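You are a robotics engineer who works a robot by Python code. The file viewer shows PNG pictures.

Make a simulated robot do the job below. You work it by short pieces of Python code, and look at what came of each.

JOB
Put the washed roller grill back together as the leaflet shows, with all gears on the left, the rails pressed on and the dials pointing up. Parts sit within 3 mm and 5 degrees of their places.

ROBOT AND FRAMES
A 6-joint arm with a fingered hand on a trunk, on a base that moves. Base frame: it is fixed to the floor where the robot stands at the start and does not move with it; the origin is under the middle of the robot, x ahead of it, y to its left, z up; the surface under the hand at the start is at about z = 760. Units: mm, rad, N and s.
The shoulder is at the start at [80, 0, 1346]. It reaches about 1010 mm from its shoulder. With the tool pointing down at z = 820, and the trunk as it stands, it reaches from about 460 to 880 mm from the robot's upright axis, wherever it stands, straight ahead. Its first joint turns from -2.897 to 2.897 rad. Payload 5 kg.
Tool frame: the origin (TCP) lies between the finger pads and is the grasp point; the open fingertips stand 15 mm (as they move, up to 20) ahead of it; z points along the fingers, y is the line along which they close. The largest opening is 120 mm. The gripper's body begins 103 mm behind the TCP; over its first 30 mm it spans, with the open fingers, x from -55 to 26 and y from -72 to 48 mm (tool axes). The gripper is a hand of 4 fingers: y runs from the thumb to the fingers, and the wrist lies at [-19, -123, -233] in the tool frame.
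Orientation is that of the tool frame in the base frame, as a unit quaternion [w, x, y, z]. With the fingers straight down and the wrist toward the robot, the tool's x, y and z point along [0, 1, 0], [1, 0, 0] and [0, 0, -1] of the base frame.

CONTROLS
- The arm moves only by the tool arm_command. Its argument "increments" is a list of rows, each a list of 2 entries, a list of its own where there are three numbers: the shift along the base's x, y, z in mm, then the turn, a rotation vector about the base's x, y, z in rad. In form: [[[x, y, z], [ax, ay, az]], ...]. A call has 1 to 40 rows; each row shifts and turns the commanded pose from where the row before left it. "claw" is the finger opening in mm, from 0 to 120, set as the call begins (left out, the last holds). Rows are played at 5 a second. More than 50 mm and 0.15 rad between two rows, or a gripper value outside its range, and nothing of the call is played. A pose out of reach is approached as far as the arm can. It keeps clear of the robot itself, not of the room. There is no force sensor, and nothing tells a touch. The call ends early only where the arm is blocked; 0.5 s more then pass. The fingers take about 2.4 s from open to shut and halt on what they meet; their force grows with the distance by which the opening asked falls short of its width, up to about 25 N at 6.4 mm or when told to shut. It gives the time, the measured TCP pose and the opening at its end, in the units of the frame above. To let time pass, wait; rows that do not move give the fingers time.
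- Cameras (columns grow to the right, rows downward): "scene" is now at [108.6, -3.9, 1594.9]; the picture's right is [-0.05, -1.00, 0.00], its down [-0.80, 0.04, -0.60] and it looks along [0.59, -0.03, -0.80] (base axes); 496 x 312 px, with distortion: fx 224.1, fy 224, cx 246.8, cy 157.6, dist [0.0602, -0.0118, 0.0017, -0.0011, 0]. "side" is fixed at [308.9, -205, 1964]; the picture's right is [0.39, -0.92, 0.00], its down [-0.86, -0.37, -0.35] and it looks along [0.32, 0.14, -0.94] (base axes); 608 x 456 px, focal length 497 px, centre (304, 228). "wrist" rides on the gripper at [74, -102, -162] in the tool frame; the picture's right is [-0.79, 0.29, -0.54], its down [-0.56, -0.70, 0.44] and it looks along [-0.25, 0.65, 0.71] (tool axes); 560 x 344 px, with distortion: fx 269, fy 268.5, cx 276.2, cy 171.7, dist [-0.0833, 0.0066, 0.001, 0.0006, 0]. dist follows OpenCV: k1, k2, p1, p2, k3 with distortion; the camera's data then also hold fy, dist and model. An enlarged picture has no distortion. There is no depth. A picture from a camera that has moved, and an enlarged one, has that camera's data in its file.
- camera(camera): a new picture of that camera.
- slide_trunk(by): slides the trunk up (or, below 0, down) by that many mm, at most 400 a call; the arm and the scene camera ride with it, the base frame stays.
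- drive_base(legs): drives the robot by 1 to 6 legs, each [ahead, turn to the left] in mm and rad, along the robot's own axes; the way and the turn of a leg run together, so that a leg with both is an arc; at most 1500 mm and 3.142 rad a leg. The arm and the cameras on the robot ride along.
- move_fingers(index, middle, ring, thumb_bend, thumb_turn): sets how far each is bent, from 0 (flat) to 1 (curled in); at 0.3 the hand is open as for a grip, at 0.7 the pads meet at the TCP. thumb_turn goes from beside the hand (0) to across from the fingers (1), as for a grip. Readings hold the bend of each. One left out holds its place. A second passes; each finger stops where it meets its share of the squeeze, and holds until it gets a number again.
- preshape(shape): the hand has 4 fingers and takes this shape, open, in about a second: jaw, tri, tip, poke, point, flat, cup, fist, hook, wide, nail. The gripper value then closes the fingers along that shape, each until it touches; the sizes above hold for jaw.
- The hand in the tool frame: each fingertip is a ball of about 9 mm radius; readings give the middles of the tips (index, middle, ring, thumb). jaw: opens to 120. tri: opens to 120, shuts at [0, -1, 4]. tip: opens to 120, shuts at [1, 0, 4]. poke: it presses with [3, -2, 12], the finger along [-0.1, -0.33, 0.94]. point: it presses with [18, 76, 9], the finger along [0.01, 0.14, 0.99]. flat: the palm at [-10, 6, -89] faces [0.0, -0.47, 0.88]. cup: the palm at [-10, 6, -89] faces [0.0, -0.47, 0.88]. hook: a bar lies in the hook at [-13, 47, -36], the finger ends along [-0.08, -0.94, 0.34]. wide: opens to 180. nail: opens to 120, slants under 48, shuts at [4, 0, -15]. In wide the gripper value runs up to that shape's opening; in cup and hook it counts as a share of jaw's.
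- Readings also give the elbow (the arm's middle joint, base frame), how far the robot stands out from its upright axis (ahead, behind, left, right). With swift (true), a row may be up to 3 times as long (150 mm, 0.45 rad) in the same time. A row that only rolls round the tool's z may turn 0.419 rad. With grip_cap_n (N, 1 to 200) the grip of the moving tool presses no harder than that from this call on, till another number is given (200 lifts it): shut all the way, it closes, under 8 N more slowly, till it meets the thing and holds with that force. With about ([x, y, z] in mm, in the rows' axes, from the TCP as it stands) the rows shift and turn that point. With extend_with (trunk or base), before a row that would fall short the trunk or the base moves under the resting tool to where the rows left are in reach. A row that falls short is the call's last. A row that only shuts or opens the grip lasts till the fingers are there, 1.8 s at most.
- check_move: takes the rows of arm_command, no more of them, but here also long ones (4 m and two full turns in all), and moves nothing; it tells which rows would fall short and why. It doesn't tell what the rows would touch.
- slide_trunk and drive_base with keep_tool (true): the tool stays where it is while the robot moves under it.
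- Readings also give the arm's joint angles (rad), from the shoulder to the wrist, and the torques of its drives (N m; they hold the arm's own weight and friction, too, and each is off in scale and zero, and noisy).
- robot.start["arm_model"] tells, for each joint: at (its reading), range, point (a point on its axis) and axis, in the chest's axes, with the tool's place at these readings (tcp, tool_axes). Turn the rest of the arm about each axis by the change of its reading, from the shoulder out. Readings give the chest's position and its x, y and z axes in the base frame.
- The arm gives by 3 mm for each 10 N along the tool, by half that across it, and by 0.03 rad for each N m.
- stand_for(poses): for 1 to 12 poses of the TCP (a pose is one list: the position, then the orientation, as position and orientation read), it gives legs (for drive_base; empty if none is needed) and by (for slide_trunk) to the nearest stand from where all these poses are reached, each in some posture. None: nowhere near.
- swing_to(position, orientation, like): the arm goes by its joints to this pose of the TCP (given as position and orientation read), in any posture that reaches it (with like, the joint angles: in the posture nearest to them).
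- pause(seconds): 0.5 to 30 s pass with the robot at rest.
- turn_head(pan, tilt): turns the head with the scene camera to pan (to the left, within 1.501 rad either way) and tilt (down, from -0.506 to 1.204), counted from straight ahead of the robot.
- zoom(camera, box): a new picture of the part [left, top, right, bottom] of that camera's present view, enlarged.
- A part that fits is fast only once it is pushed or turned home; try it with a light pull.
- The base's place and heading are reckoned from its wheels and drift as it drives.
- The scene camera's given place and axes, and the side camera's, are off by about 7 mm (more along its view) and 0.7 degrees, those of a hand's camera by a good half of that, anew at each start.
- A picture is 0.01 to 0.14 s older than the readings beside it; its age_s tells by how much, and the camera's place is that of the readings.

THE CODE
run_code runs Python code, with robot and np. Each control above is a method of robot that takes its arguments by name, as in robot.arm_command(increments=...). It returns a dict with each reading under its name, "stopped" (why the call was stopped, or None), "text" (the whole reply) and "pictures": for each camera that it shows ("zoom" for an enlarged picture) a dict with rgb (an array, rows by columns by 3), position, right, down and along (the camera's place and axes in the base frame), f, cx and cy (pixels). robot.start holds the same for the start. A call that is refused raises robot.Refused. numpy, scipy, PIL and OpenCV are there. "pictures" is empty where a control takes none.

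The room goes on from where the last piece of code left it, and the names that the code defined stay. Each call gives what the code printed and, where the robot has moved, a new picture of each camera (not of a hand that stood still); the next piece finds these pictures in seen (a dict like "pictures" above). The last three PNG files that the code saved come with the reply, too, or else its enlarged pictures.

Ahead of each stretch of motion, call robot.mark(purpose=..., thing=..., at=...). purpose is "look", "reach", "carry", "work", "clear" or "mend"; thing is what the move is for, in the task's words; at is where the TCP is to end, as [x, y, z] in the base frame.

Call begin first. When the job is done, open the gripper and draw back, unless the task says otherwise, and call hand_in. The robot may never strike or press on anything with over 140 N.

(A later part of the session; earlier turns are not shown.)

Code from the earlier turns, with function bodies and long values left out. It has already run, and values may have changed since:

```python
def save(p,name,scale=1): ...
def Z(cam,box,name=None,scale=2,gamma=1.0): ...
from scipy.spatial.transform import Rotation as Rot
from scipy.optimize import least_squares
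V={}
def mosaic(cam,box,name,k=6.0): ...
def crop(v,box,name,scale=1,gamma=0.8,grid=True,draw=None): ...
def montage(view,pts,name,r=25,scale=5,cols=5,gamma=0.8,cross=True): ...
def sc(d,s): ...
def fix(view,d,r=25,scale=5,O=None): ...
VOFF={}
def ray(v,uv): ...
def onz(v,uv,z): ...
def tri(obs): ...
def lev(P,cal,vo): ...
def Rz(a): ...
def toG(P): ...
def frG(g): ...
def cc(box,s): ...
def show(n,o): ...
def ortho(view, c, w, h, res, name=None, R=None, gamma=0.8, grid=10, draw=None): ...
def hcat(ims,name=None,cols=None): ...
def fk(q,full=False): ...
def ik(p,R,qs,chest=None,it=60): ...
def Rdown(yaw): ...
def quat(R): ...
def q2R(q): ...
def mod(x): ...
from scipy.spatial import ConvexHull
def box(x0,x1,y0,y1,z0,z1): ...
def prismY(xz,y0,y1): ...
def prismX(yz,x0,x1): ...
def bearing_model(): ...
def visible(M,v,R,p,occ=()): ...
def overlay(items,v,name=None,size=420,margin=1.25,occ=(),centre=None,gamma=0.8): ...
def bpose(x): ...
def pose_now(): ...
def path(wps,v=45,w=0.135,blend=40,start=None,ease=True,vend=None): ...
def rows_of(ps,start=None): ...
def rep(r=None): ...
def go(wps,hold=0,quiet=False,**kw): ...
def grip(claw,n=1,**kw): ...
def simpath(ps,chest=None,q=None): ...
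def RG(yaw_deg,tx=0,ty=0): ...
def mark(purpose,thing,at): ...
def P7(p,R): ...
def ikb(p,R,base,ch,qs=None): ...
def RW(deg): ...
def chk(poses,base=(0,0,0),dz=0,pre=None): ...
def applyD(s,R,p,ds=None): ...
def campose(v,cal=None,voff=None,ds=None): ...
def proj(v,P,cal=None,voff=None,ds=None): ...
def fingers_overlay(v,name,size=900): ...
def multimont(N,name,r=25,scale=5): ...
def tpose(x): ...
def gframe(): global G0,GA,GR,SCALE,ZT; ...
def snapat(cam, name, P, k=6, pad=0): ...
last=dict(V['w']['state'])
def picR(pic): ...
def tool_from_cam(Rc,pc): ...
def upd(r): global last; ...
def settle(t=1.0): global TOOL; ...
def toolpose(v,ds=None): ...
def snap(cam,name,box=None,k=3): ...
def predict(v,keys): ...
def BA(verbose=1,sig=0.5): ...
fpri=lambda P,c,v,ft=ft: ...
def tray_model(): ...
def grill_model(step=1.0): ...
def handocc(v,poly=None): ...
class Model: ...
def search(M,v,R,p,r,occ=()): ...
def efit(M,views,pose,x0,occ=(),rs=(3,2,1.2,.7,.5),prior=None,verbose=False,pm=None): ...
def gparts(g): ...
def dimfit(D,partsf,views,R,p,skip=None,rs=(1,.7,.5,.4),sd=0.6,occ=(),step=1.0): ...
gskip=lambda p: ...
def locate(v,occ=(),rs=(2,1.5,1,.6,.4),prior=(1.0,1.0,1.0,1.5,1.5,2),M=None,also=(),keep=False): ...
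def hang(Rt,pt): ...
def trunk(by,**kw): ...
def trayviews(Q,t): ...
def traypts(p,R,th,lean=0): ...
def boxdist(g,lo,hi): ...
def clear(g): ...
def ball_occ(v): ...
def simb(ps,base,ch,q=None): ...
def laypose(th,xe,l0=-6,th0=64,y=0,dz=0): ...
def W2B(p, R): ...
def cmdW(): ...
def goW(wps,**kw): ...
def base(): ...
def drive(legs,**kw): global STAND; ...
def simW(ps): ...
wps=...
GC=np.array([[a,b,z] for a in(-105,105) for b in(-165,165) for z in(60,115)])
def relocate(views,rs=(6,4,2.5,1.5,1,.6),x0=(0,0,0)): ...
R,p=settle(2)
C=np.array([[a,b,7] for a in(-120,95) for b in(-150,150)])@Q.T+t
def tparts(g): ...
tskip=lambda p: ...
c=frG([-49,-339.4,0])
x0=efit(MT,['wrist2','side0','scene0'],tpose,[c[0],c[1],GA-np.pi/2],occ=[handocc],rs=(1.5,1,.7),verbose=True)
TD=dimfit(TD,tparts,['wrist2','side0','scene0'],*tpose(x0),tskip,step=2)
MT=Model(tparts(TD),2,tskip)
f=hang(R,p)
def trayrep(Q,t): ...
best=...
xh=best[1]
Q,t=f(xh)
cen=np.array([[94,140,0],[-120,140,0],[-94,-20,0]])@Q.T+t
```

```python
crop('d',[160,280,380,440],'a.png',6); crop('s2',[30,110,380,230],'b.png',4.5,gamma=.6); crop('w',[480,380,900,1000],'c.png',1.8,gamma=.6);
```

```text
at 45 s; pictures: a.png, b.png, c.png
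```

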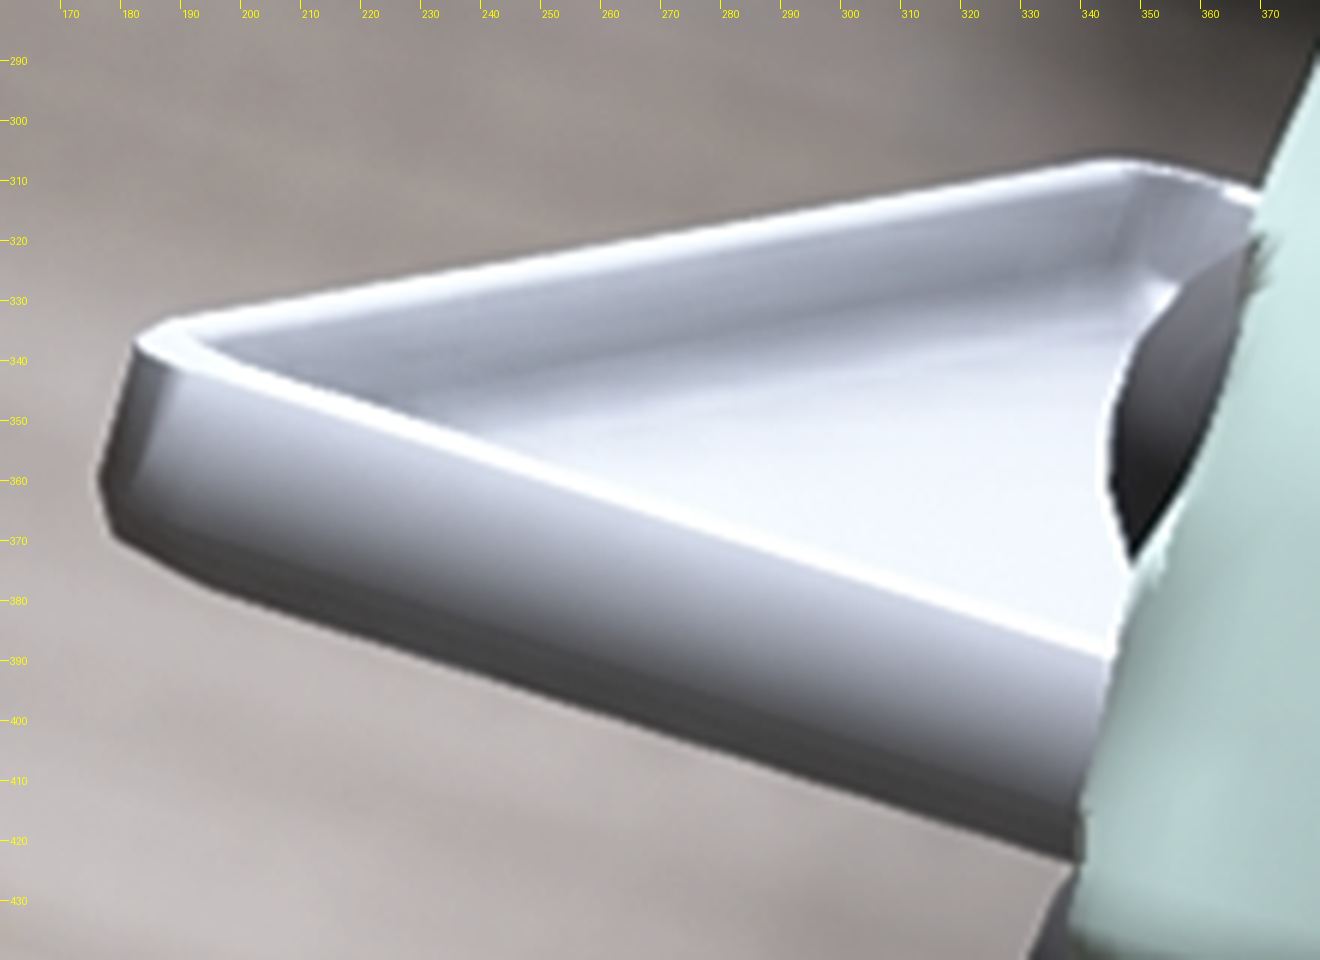

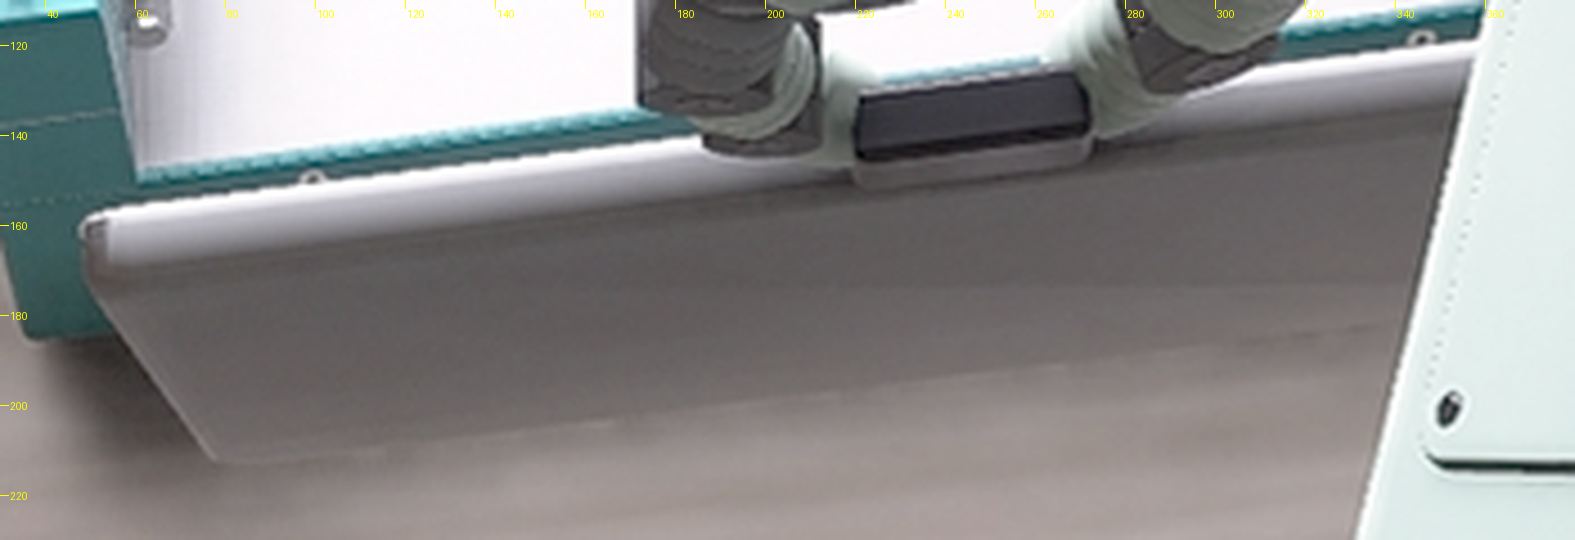

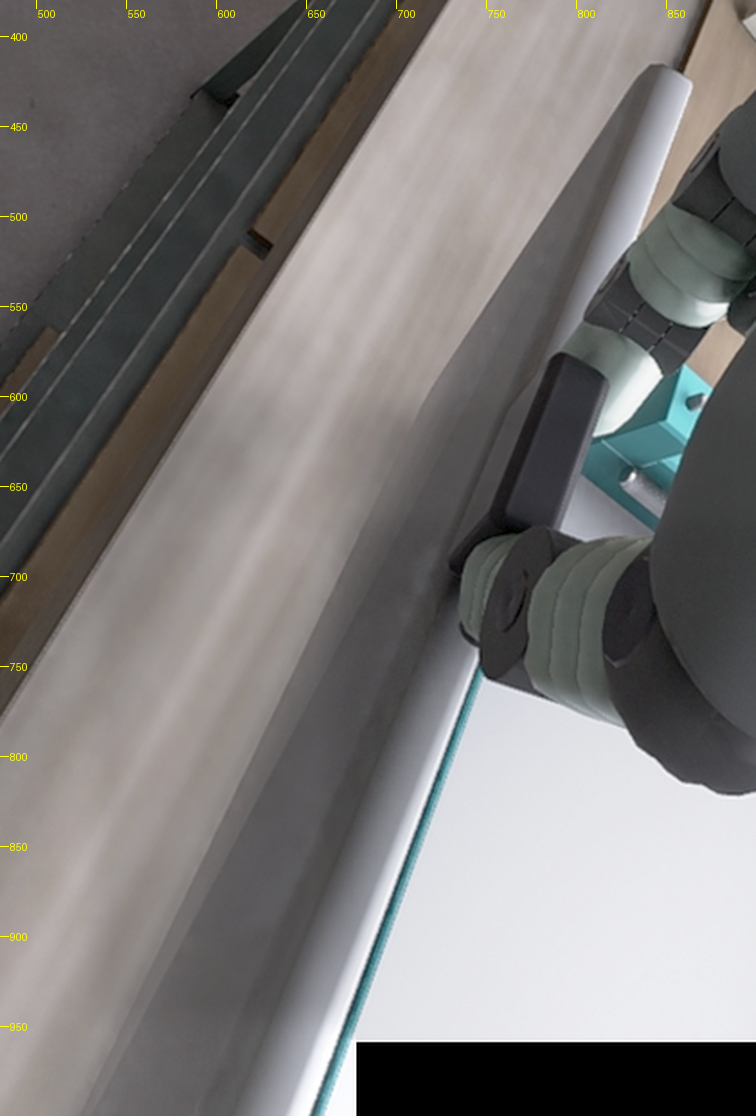

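```python
def hulldist(v,Pw,uvs):
    uv=proj(v,Pw); h=ConvexHull(uv); d=(np.asarray(uvs)@h.equations[:,:2].T+h.equations[:,2]).max(1)
    Rc,pc=campose(v); j=[np.argmin(np.linalg.norm(uv-q,axis=1)) for q in uvs]
    return d*((Pw[j]-pc)@Rc[:,2])/V[v]['f']
def ring(a,b,r,z): return [[sx*(a-r+r*np.cos(t)),sy*(b-r+r*np.sin(t)),z] for sx in(1,-1) for sy in(1,-1) for t in np.linspace(0,np.pi/2,4)]
TH=np.array(ring(91.5,132.1,5,0)+ring(94.5,135.1,7,3.3)+ring(94.5,135.1,7,13.2)+ring(93.8,134.4,6.5,13.8))
HH=np.array(box(-118,-94.5,-16.5,16.5,3.6,13.6)+box(-117.3,-94.5,-17.3,17.3,4.3,13))
def hullfit(pose,x0,cons,prior):
    def res(x):
        Q,t=pose(x); return np.r_[np.concatenate([hulldist(v,H@Q.T+t,np.array(u)) for v,H,u in cons])/0.4,(x-np.array(x0))/prior]
    s=least_squares(res,np.array(x0,float),loss='soft_l1'); print('res',(s.fun[:-len(x0)]*0.4).round(1),'sd',np.sqrt(np.diag(np.linalg.inv(s.jac.T@s.jac)))); return s.x
A=cc([160,280],6);B=cc([30,110],4.5);C=cc([480,380],1.8)
cons=[('d',TH,[A(*q) for q in[(300,298),(700,227),(1050,165),(1200,176),(1250,193),(115,410),(250,603),(600,715),(1000,842)]]),
('s2',TH,[B(*q) for q in[(200,197),(650,143),(1350,58),(1450,44),(120,333),(190,430),(300,458),(800,398),(1300,333),(83,260)]]),
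('s2',HH,[B(855,125),B(1092,105),B(960,82)]),
('w',TH,[C(*q) for q in[(600,135),(500,280),(380,495),(250,765),(110,1060),(665,165),(450,735),(330,1060),(660,64)]]),
('w',HH,[C(598,410),C(575,480),C(580,362),C(530,410)])]
xh=hullfit(f,[79,0,0,-3,0,-1],cons,np.array([8,3,3,4,3,4])); print(xh); Q,t=f(xh); trayrep(Q,t)
```

```text
res [-0.1 -0.1 -0.2 -0.4 -0.5  0.  -1.  -0.9 -1.1 -0.3 -0.6 -0.7 -0.4  0.1  0.1  0.1  0.5  0.1  0.3 -0.4  0.3 -1.5 -1.1  0.1 -0.9 -1.1 -1.2  0.4  0.   0.4  0.1
 -0.5 -0.3  2.  -1.3] sd [0.09 0.1  0.17 0.25 0.29 0.54]
[79.32 -0.89 -1.84 -2.89 -2.1  -2.62]
tilt 69.5 pinch [[-109.6, 22.1, 12.3], [-109.7, -18.9, 13.0]]
[[-164.32  128.93   55.21]
 [-170.02 -140.92   62.24]
 [-230.32  134.86  229.65]
 [-236.02 -134.99  236.67]]
at 45 s; pictures: none, as the robot has not moved
```

```python
EP=np.array([92.3,0,1.])
def align(Q,t,target,frac=1.0):
    # turn and shift so that the tray's width axis is the grill's and its far edge's middle is at target
    y=Q[:,1]; ax=np.cross(y,GR[:,1]); D=Rot.from_rotvec(ax*frac).as_matrix()
    e=Q@EP+t; pc,Rc=cmdW()
    return pc+(frG(target)+D@(p-e)-p),D@Rc
tp=align(Q,t,[-124,0,66]); print(toG(tp[0]))
goW([tp],v=16); print(last['fingertips'])
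def traylook():
    global R,p,f
    R,p=settle(1.5); f=hang(R,p); print('tcp',toG(p))
    snapat('scene','s2',frG([[-250,150,240],[-250,-150,240],[-130,160,50],[-100,160,100],[-100,-160,100],[-130,-160,50]]),pad=3)
    snapat('side','d',frG([[-220,140,240],[-90,165,100],[-90,-165,100],[-220,-140,240]]),pad=5); snap('wrist','w',[150,110,400,344],k=3)
traylook(); Q,t=f(xh); trayrep(Q,t)
def hullover(v,name,items,box=None,scale=None,gamma=.7):
    def dr(d,fn):
        for Pw in items:
            uv=proj(v,Pw); h=fn(uv[ConvexHull(uv).vertices])
            for a,b in zip(h,np.roll(h,1,0)):
                for s in np.arange(0,1,6/max(6,np.linalg.norm(b-a))): q=a+(b-a)*s; d.ellipse([q[0]-.7,q[1]-.7,q[0]+.7,q[1]+.7],fill=(255,0,0))
    h,w=V[v]['rgb'].shape[:2]; box=box or [0,0,w,h]; scale=scale or min(1500/(box[2]-box[0]),1100/(box[3]-box[1])); print(v,box,round(scale,4))
    return crop(v,box,name,scale,draw=dr,gamma=gamma)
for v,n in(('d','a.png'),('s2','b.png'),('w','c.png')): hullover(v,n,[TH@Q.T+t,HH@Q.T+t])
```

```text
[-182.94   -0.36  261.41]
t 46.4 stop None pos [ 518.4  -20.3 1026.2] G [-181.6    -0.65  261.85] err [-0.04  0.88  0.44] [ 1.15 -1.38  0.32] w 25.1 chest [-107.1, -0.4, 1544.1]
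[[0.9, 20.1, 3.9], [-11.5, -2.9, -69.3], [-33.9, -4.2, -78.3], [0.9, -20.9, 2.3]]
tcp [-183.71    1.78  261.18]
tilt 69.1 pinch [[-109.6, 22.1, 12.3], [-109.7, -18.9, 13.0]]
[[-123.14  134.74   64.98]
 [-122.48 -135.26   65.35]
 [-190.72  134.81  238.92]
 [-190.06 -135.19  239.28]]
d [0, 0, 1015, 530] 1.4778
s2 [0, 0, 495, 311] 3.0303
w [0, 0, 811, 738] 1.4905
at 46 s; pictures: scene, wrist, side, a.png, b.png, c.png
```

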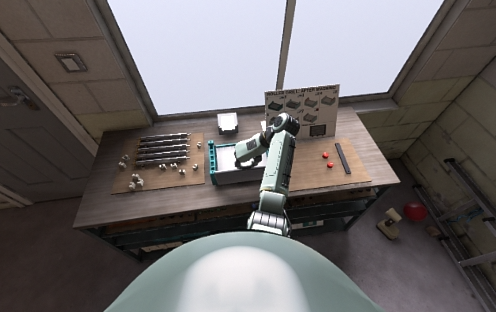

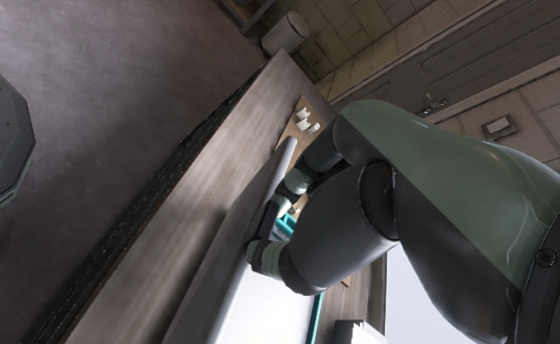

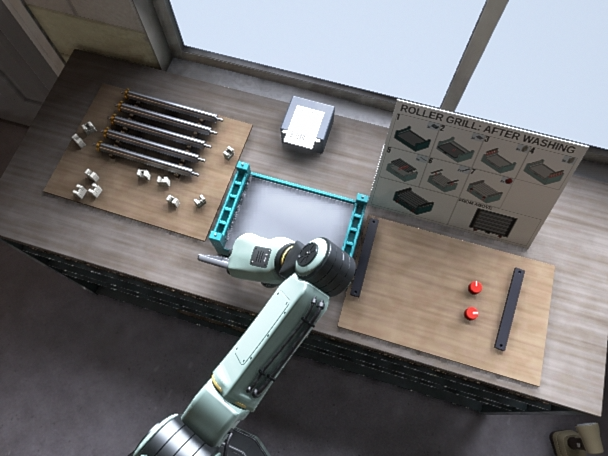

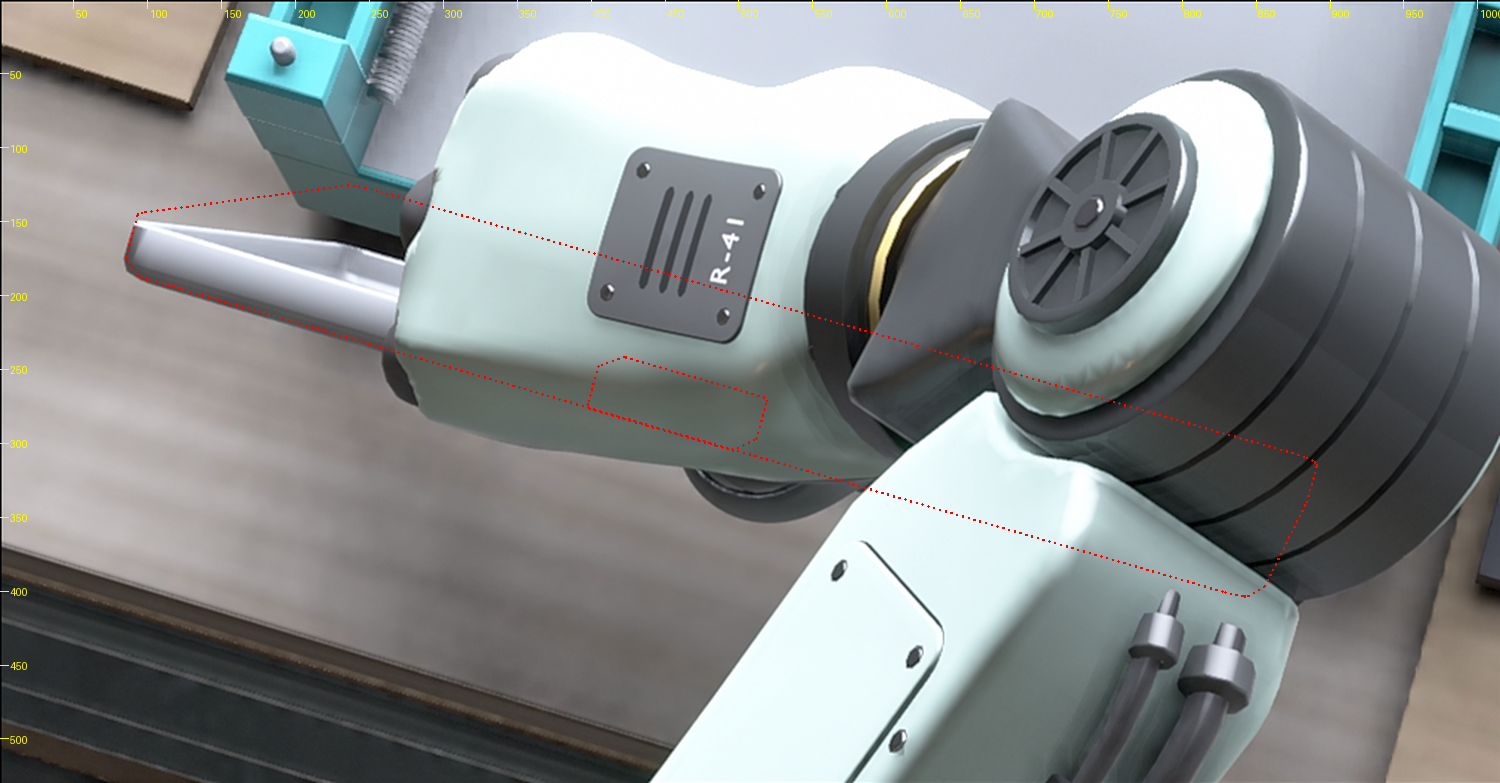

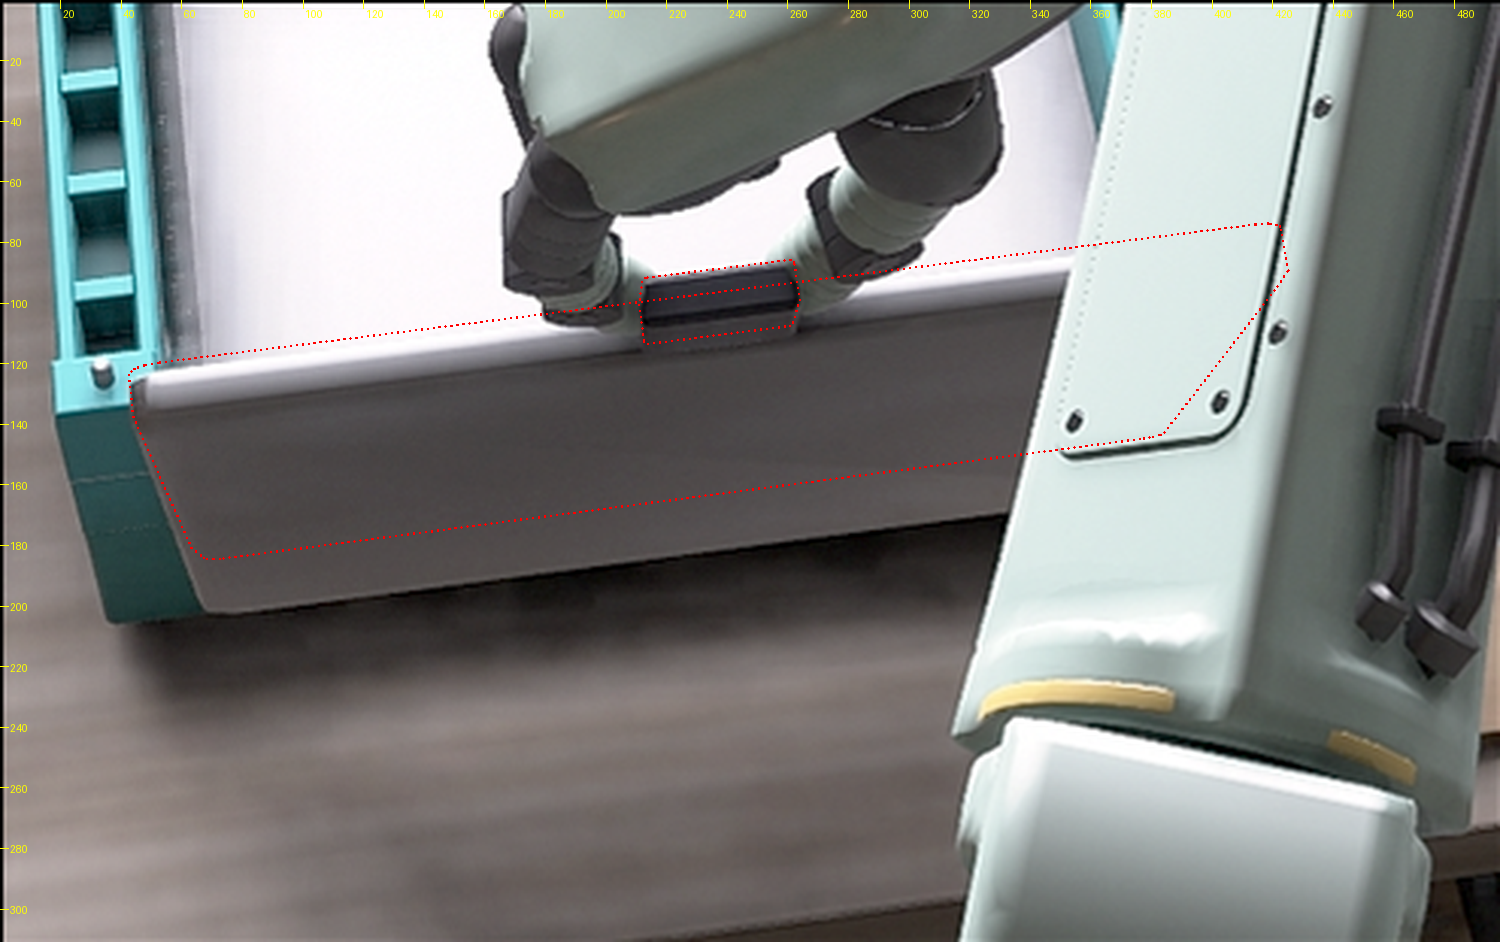

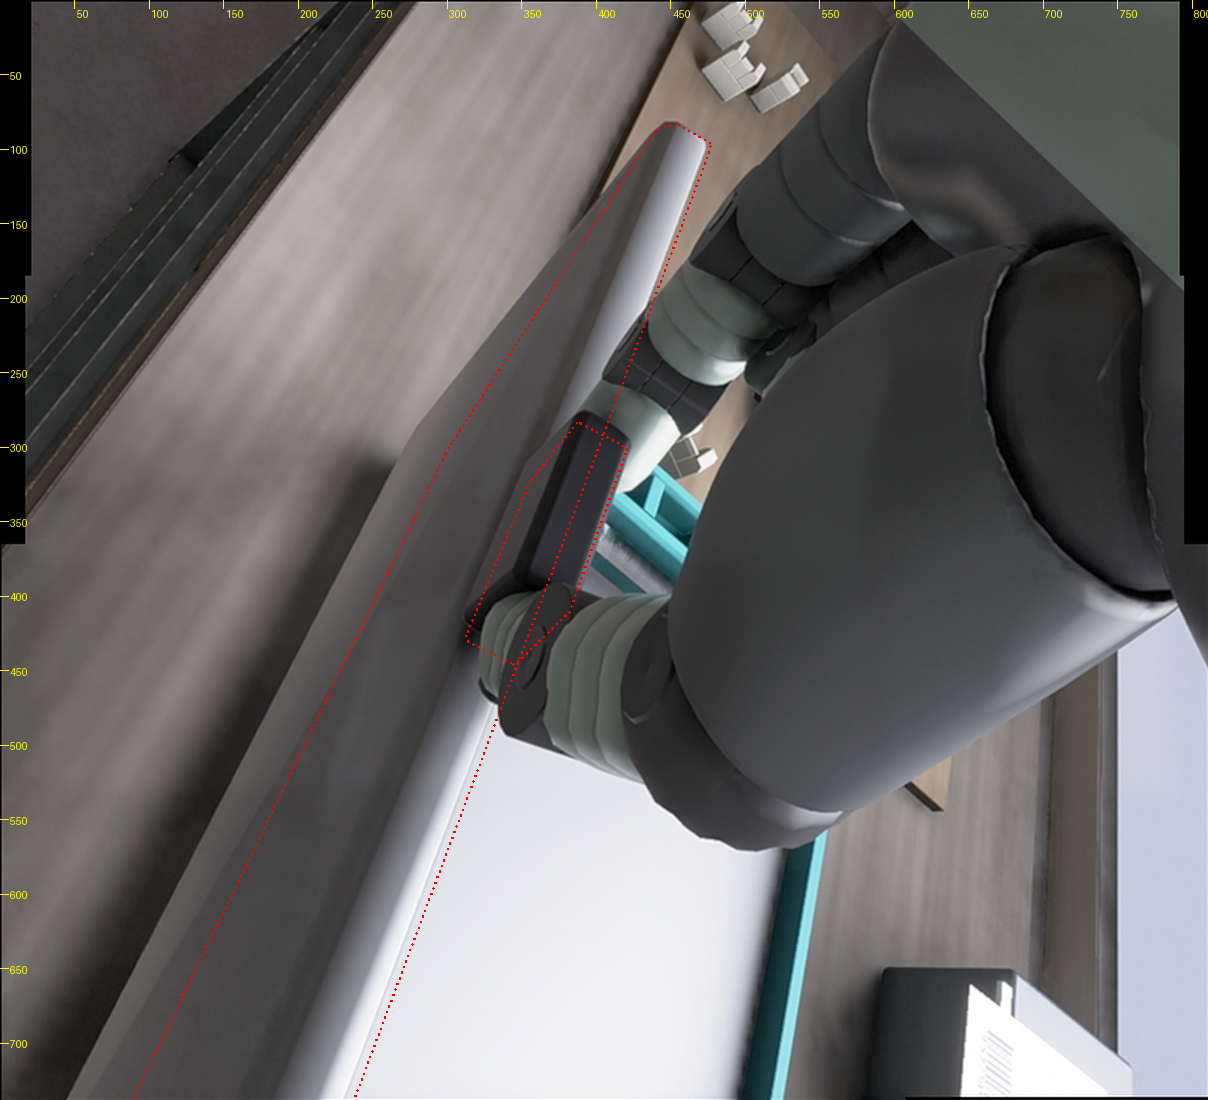

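```python
A=cc([0,0],1.4778);B=cc([0,0],3.0303);C=cc([0,0],1.4905)
cons=[('d',TH,[A(*q) for q in[(160,222),(320,240),(380,253),(400,259),(130,245),(170,288),(380,346)]]),
('s2',TH,[B(*q) for q in[(200,366),(520,325),(900,279),(1060,257),(145,460),(195,585),(260,613),(600,567),(980,517),(131,400)]]),
('s2',HH,[B(641,300),B(799,290),B(720,272)]),
('w',TH,[C(*q) for q in[(600,200),(450,390),(390,472),(250,742),(80,1075),(680,210),(470,755),(355,1070),(672,122)]]),
('w',HH,[C(622,465),C(590,555),C(605,420)])]
xh=hullfit(f,[84,-.9,-1.8,-3,0,-2],cons,np.array([8,3,3,4,3,4])); print(xh); Q,t=f(xh); trayrep(Q,t)
hcat([hullover(v,None,[TH@Q.T+t,HH@Q.T+t],box=b,scale=s) for v,b,s in(('d',[70,100,300,260],4),('s2',[20,90,250,220],4))],'a.png');
```

```text
res [-0.  -0.4 -0.4 -0.4 -0.  -1.1 -2.3 -0.3 -0.1 -0.5  0.   0.4  0.1  0.8  0.3  0.1  0.  -0.3  0.6 -0.8 -1.5 -2.1 -0.5 -0.8 -1.2 -0.1 -0.5  0.8  0.2  0.1  0.1
  2.2] sd [0.09 0.11 0.17 0.28 0.29 0.57]
[83.64 -1.13 -2.26 -3.64 -1.78 -2.87]
tilt 73.4 pinch [[-110.0, 21.8, 12.8], [-109.9, -19.3, 13.6]]
[[-137.51  133.49   59.57]
 [-138.32 -136.5    61.7 ]
 [-191.78  135.07  238.1 ]
 [-192.58 -134.92  240.23]]
d [70, 100, 300, 260] 4
s2 [20, 90, 250, 220] 4
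at 46 s; pictures: a.png
```

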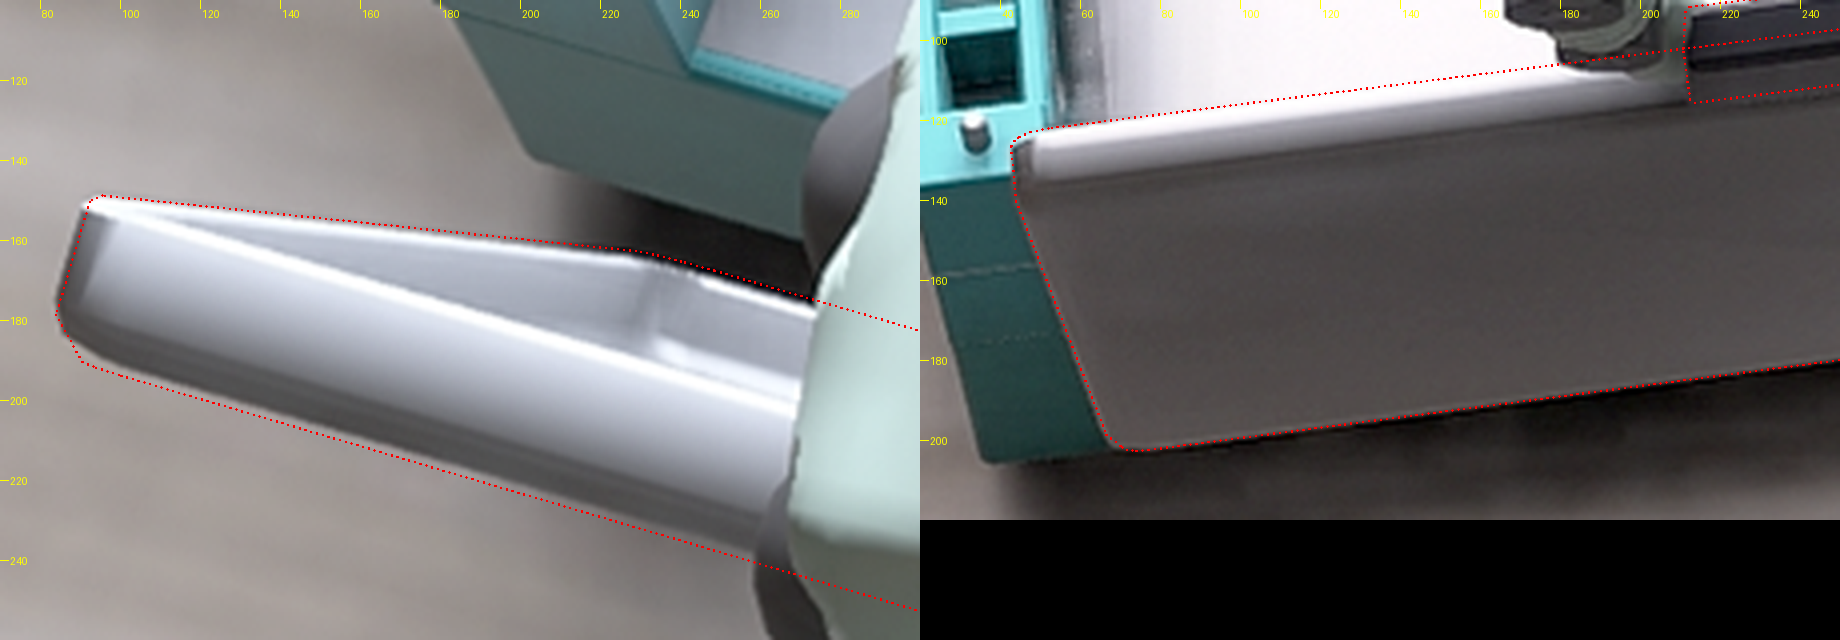

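```python
tp=align(Q,t,[-96.5,0,64.5]); pc,Rc=cmdW(); print(toG(tp[0]))
goW([(pc+(tp[0]-pc)*0.3+[0,0,3],tp[1]),tp],v=8,blend=5); print(last['fingertips'])
traylook(); Q,t=f(xh); trayrep(Q,t)
for v,n in(('d','a.png'),('s2','b.png'),('w','c.png')): hullover(v,n,[TH@Q.T+t,HH@Q.T+t])
```

```text
[-141.53   -0.58  265.3 ]
t 48.3 stop None pos [ 560.4  -16.  1030.4] G [-139.39   -0.8   266.05] err [0.75 1.03 0.75] [ 1.73 -3.6  -6.01] w 25.1 chest [-107.3, -0.3, 1544.1]
[[0.9, 20.1, 3.9], [-11.5, -2.9, -69.3], [-33.9, -4.2, -78.3], [0.9, -20.9, 2.3]]
tcp [-141.94    0.67  265.42]
tilt 73.5 pinch [[-110.0, 21.8, 12.8], [-109.9, -19.3, 13.6]]
[[ -95.92  134.12   64.91]
 [ -96.82 -135.87   64.69]
 [-149.98  134.16  243.51]
 [-150.89 -135.84  243.29]]
d [0, 0, 1015, 530] 1.4778
s2 [0, 0, 495, 311] 3.0303
w [0, 0, 811, 738] 1.4905
at 48 s; pictures: scene, wrist, side, a.png, b.png, c.png
```

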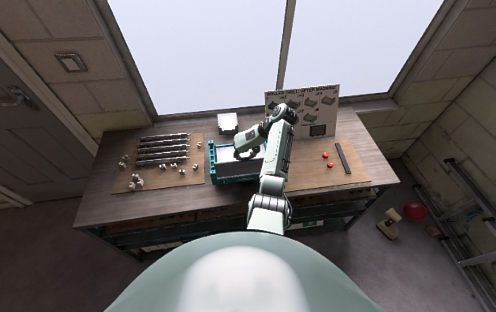

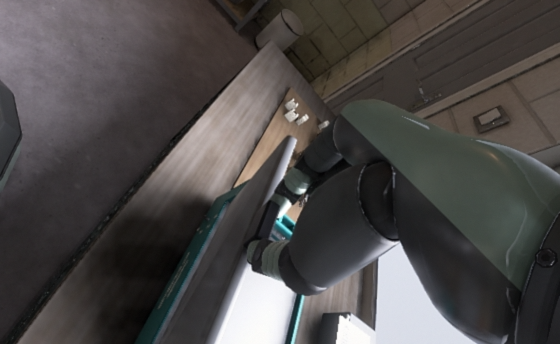

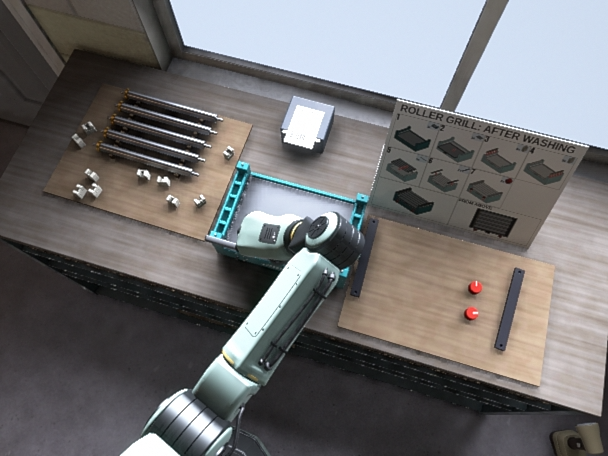

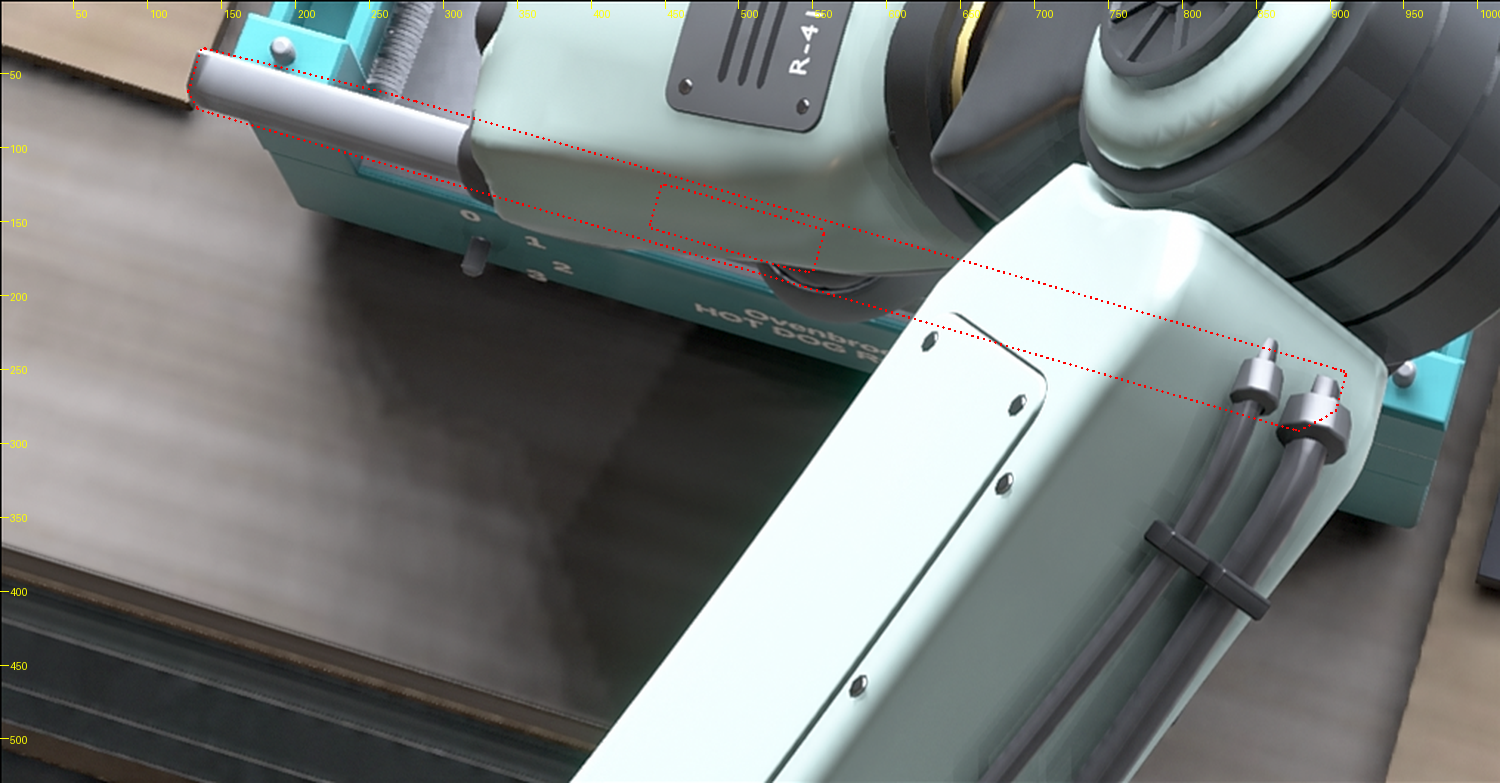

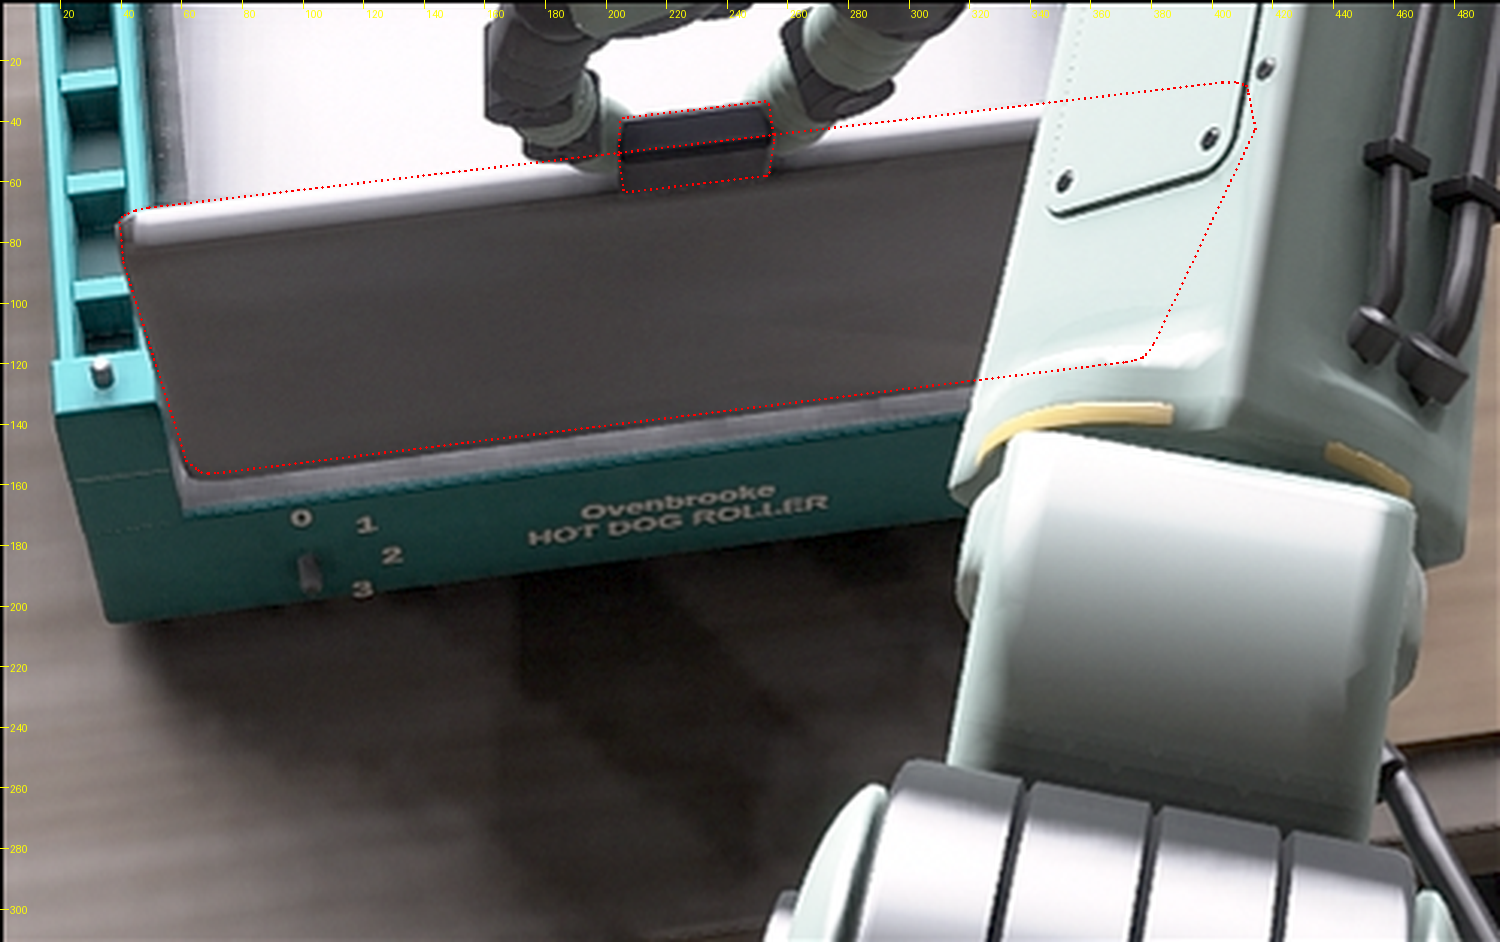

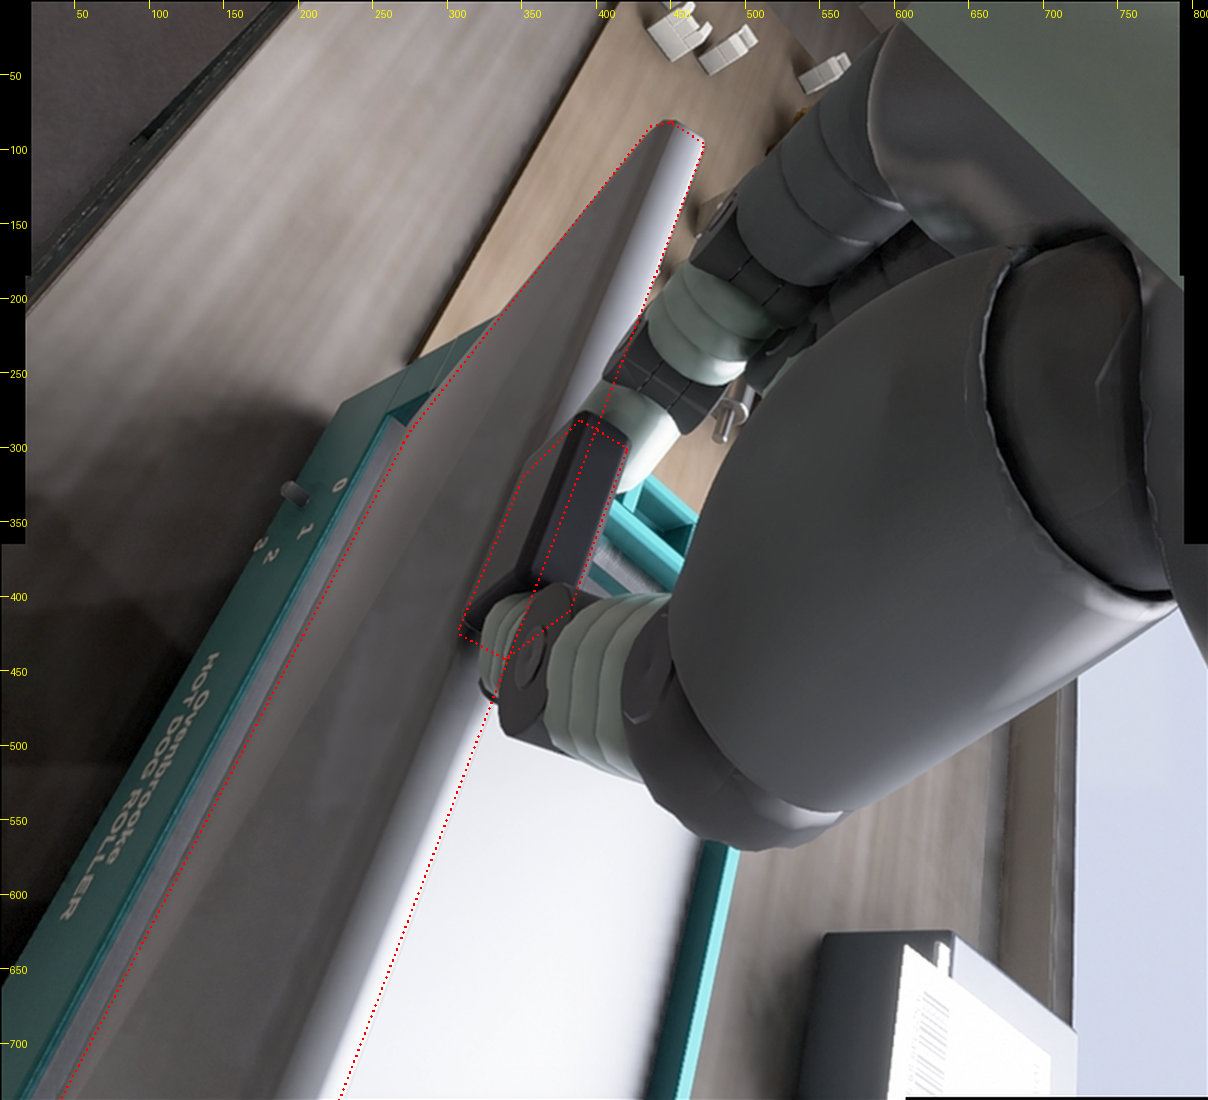

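```python
pin_t=np.array([-110,0.,13.2]); pin_w=Q@pin_t+t; pin_tool=(pin_w-p)@R; pc0,Rc0=cmdW(); off0=np.array([0.6,0.3,0]); print(pin_tool,pc0-p)
th0=73.5
def lay(th,xe,lmax=42,dz=0):
    Qn=GR@Rot.from_rotvec([0,np.radians(th),0]).as_matrix(); z=58.6-(TH@Qn.T)[:,2].min()+dz
    e=Qn@EP; tn=frG([xe,0,0])+[-e[0],-e[1],z]
    Rn=Rot.from_rotvec(GR[:,1]*np.radians(-min(th0-th,lmax))).as_matrix()@Rc0
    return Qn@pin_t+tn-Rn@pin_tool, Rn
L1=[lay(th,xe) for th,xe in((73.5,-97),(68,-96.7),(62,-96.3),(56,-95.5),(50,-94.5),(45,-93.5),(40,-92))]
L2=[lay(th,xe) for th,xe in((35,-90.5),(30,-88.5),(25,-86),(20,-82),(12,-74),(6,-62),(3,-45),(1.5,0),(1,40))]
print([toG(a[0]).round(1) for a in L1+L2]); print(simW(L1+L2))
print(robot.check_move(increments=rows_of([W2B(*a) for a in L1+L2]))['text'][:200])
```

```text
[ 0.9  -1.66  3.04] [ 0.54 -1.2  -0.12]
[array([-142.4,    1.6,  260.7]), array([-161.2,    1.6,  255.1]), array([-180.8,    1.6,  247. ]), array([-199.2,    1.6,  236.8]), array([-216.2,    1.6,  224.7]), array([-229.2,    1.6,  213.4]), array([-240.6,    1.6,  201.1]), array([-251. ,    1.6,  187.7]), array([-259.5,    1.6,  173.4]), array([-266.1,    1.6,  158.3]), array([-269.8,    1.6,  142.5]), array([-271.2,    1.6,  116. ]), array([-263.8,    1.6,   95.4]), array([-248.3,    1.6,   84.9]), array([-203.8,    1.6,   79.7]), array([-164. ,    1.6,   77.9])]
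(array([0.19, 0.21, 0.24, 0.3 , 0.37, 0.43, 0.48, 0.5 , 0.38, 0.34, 0.29, 0.22, 0.16, 0.14, 0.12, 0.09]), np.float64(1135.5643844203692), array([ 0.37,  0.25,  0.  ,  0.94,  1.16, -1.16, -2.91]))
every row is in reach
fingertips at the last pose, as now bent (base frame): [[537.0, 3.0, 839.0], [490.0, -28.0, 893.0], [498.0, -29.0, 917.0], [541.0, -38.0, 840.0]]
at 48 s; pictures: scene, wrist, side
```

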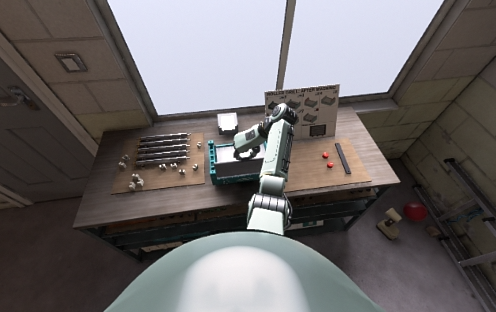

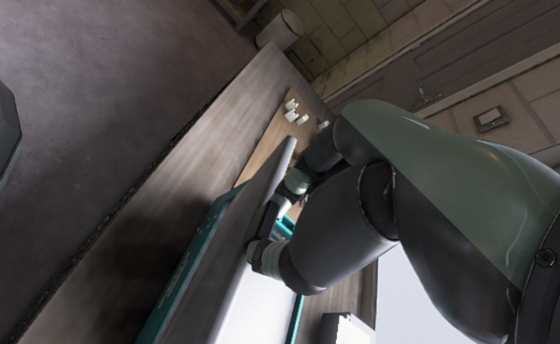

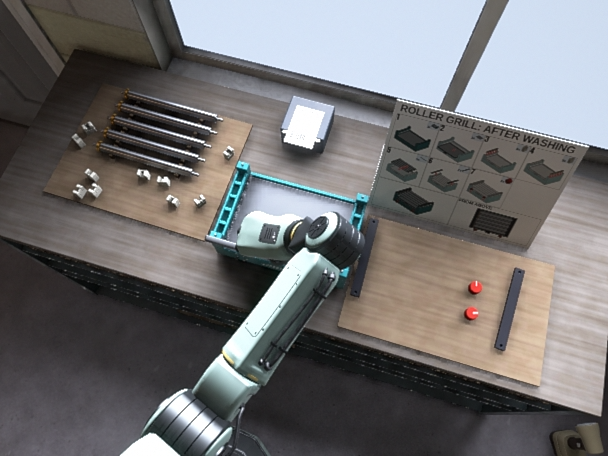

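```python
OFF=np.array([0.5,-1.0,0])
def layw(l,v): return [(a+OFF,b,v) for a,b in [lay(th,xe,dz=dz) for th,xe,dz in l]]
goW(layw([(73.5,-96.7,-1.0)],4)+layw([(69,-96.4,-1.2),(64,-96,-1.2),(58,-95.4,-1.0)],11),blend=2); print(last['fingertips'])
traylook(); Q,t=f(xh); trayrep(Q,t)
for v,n in(('d','a.png'),('s2','b.png'),('w','c.png')): hullover(v,n,[TH@Q.T+t,HH@Q.T+t])
```

```text
t 50.2 stop None pos [ 509.2  -20.8 1003.5] G [-190.81   -0.18  239.15] err [ 0.27  0.5  -0.3 ] [ 3.18 -2.7  -3.99] w 25.1 chest [-107.2, -0.5, 1544.1]
[[0.9, 20.1, 3.9], [-11.5, -2.9, -69.3], [-33.9, -4.2, -78.3], [0.9, -20.9, 2.3]]
tcp [-191.      0.81  240.28]
tilt 58.0 pinch [[-110.0, 21.8, 12.8], [-109.9, -19.3, 13.6]]
[[ -92.78  133.63   59.06]
 [ -94.36 -136.36   59.12]
 [-192.52  134.26  216.76]
 [-194.11 -135.74  216.83]]
d [0, 0, 1015, 530] 1.4778
s2 [0, 0, 495, 311] 3.0303
w [0, 0, 811, 738] 1.4905
at 50 s; pictures: scene, wrist, side, a.png, b.png, c.png
```

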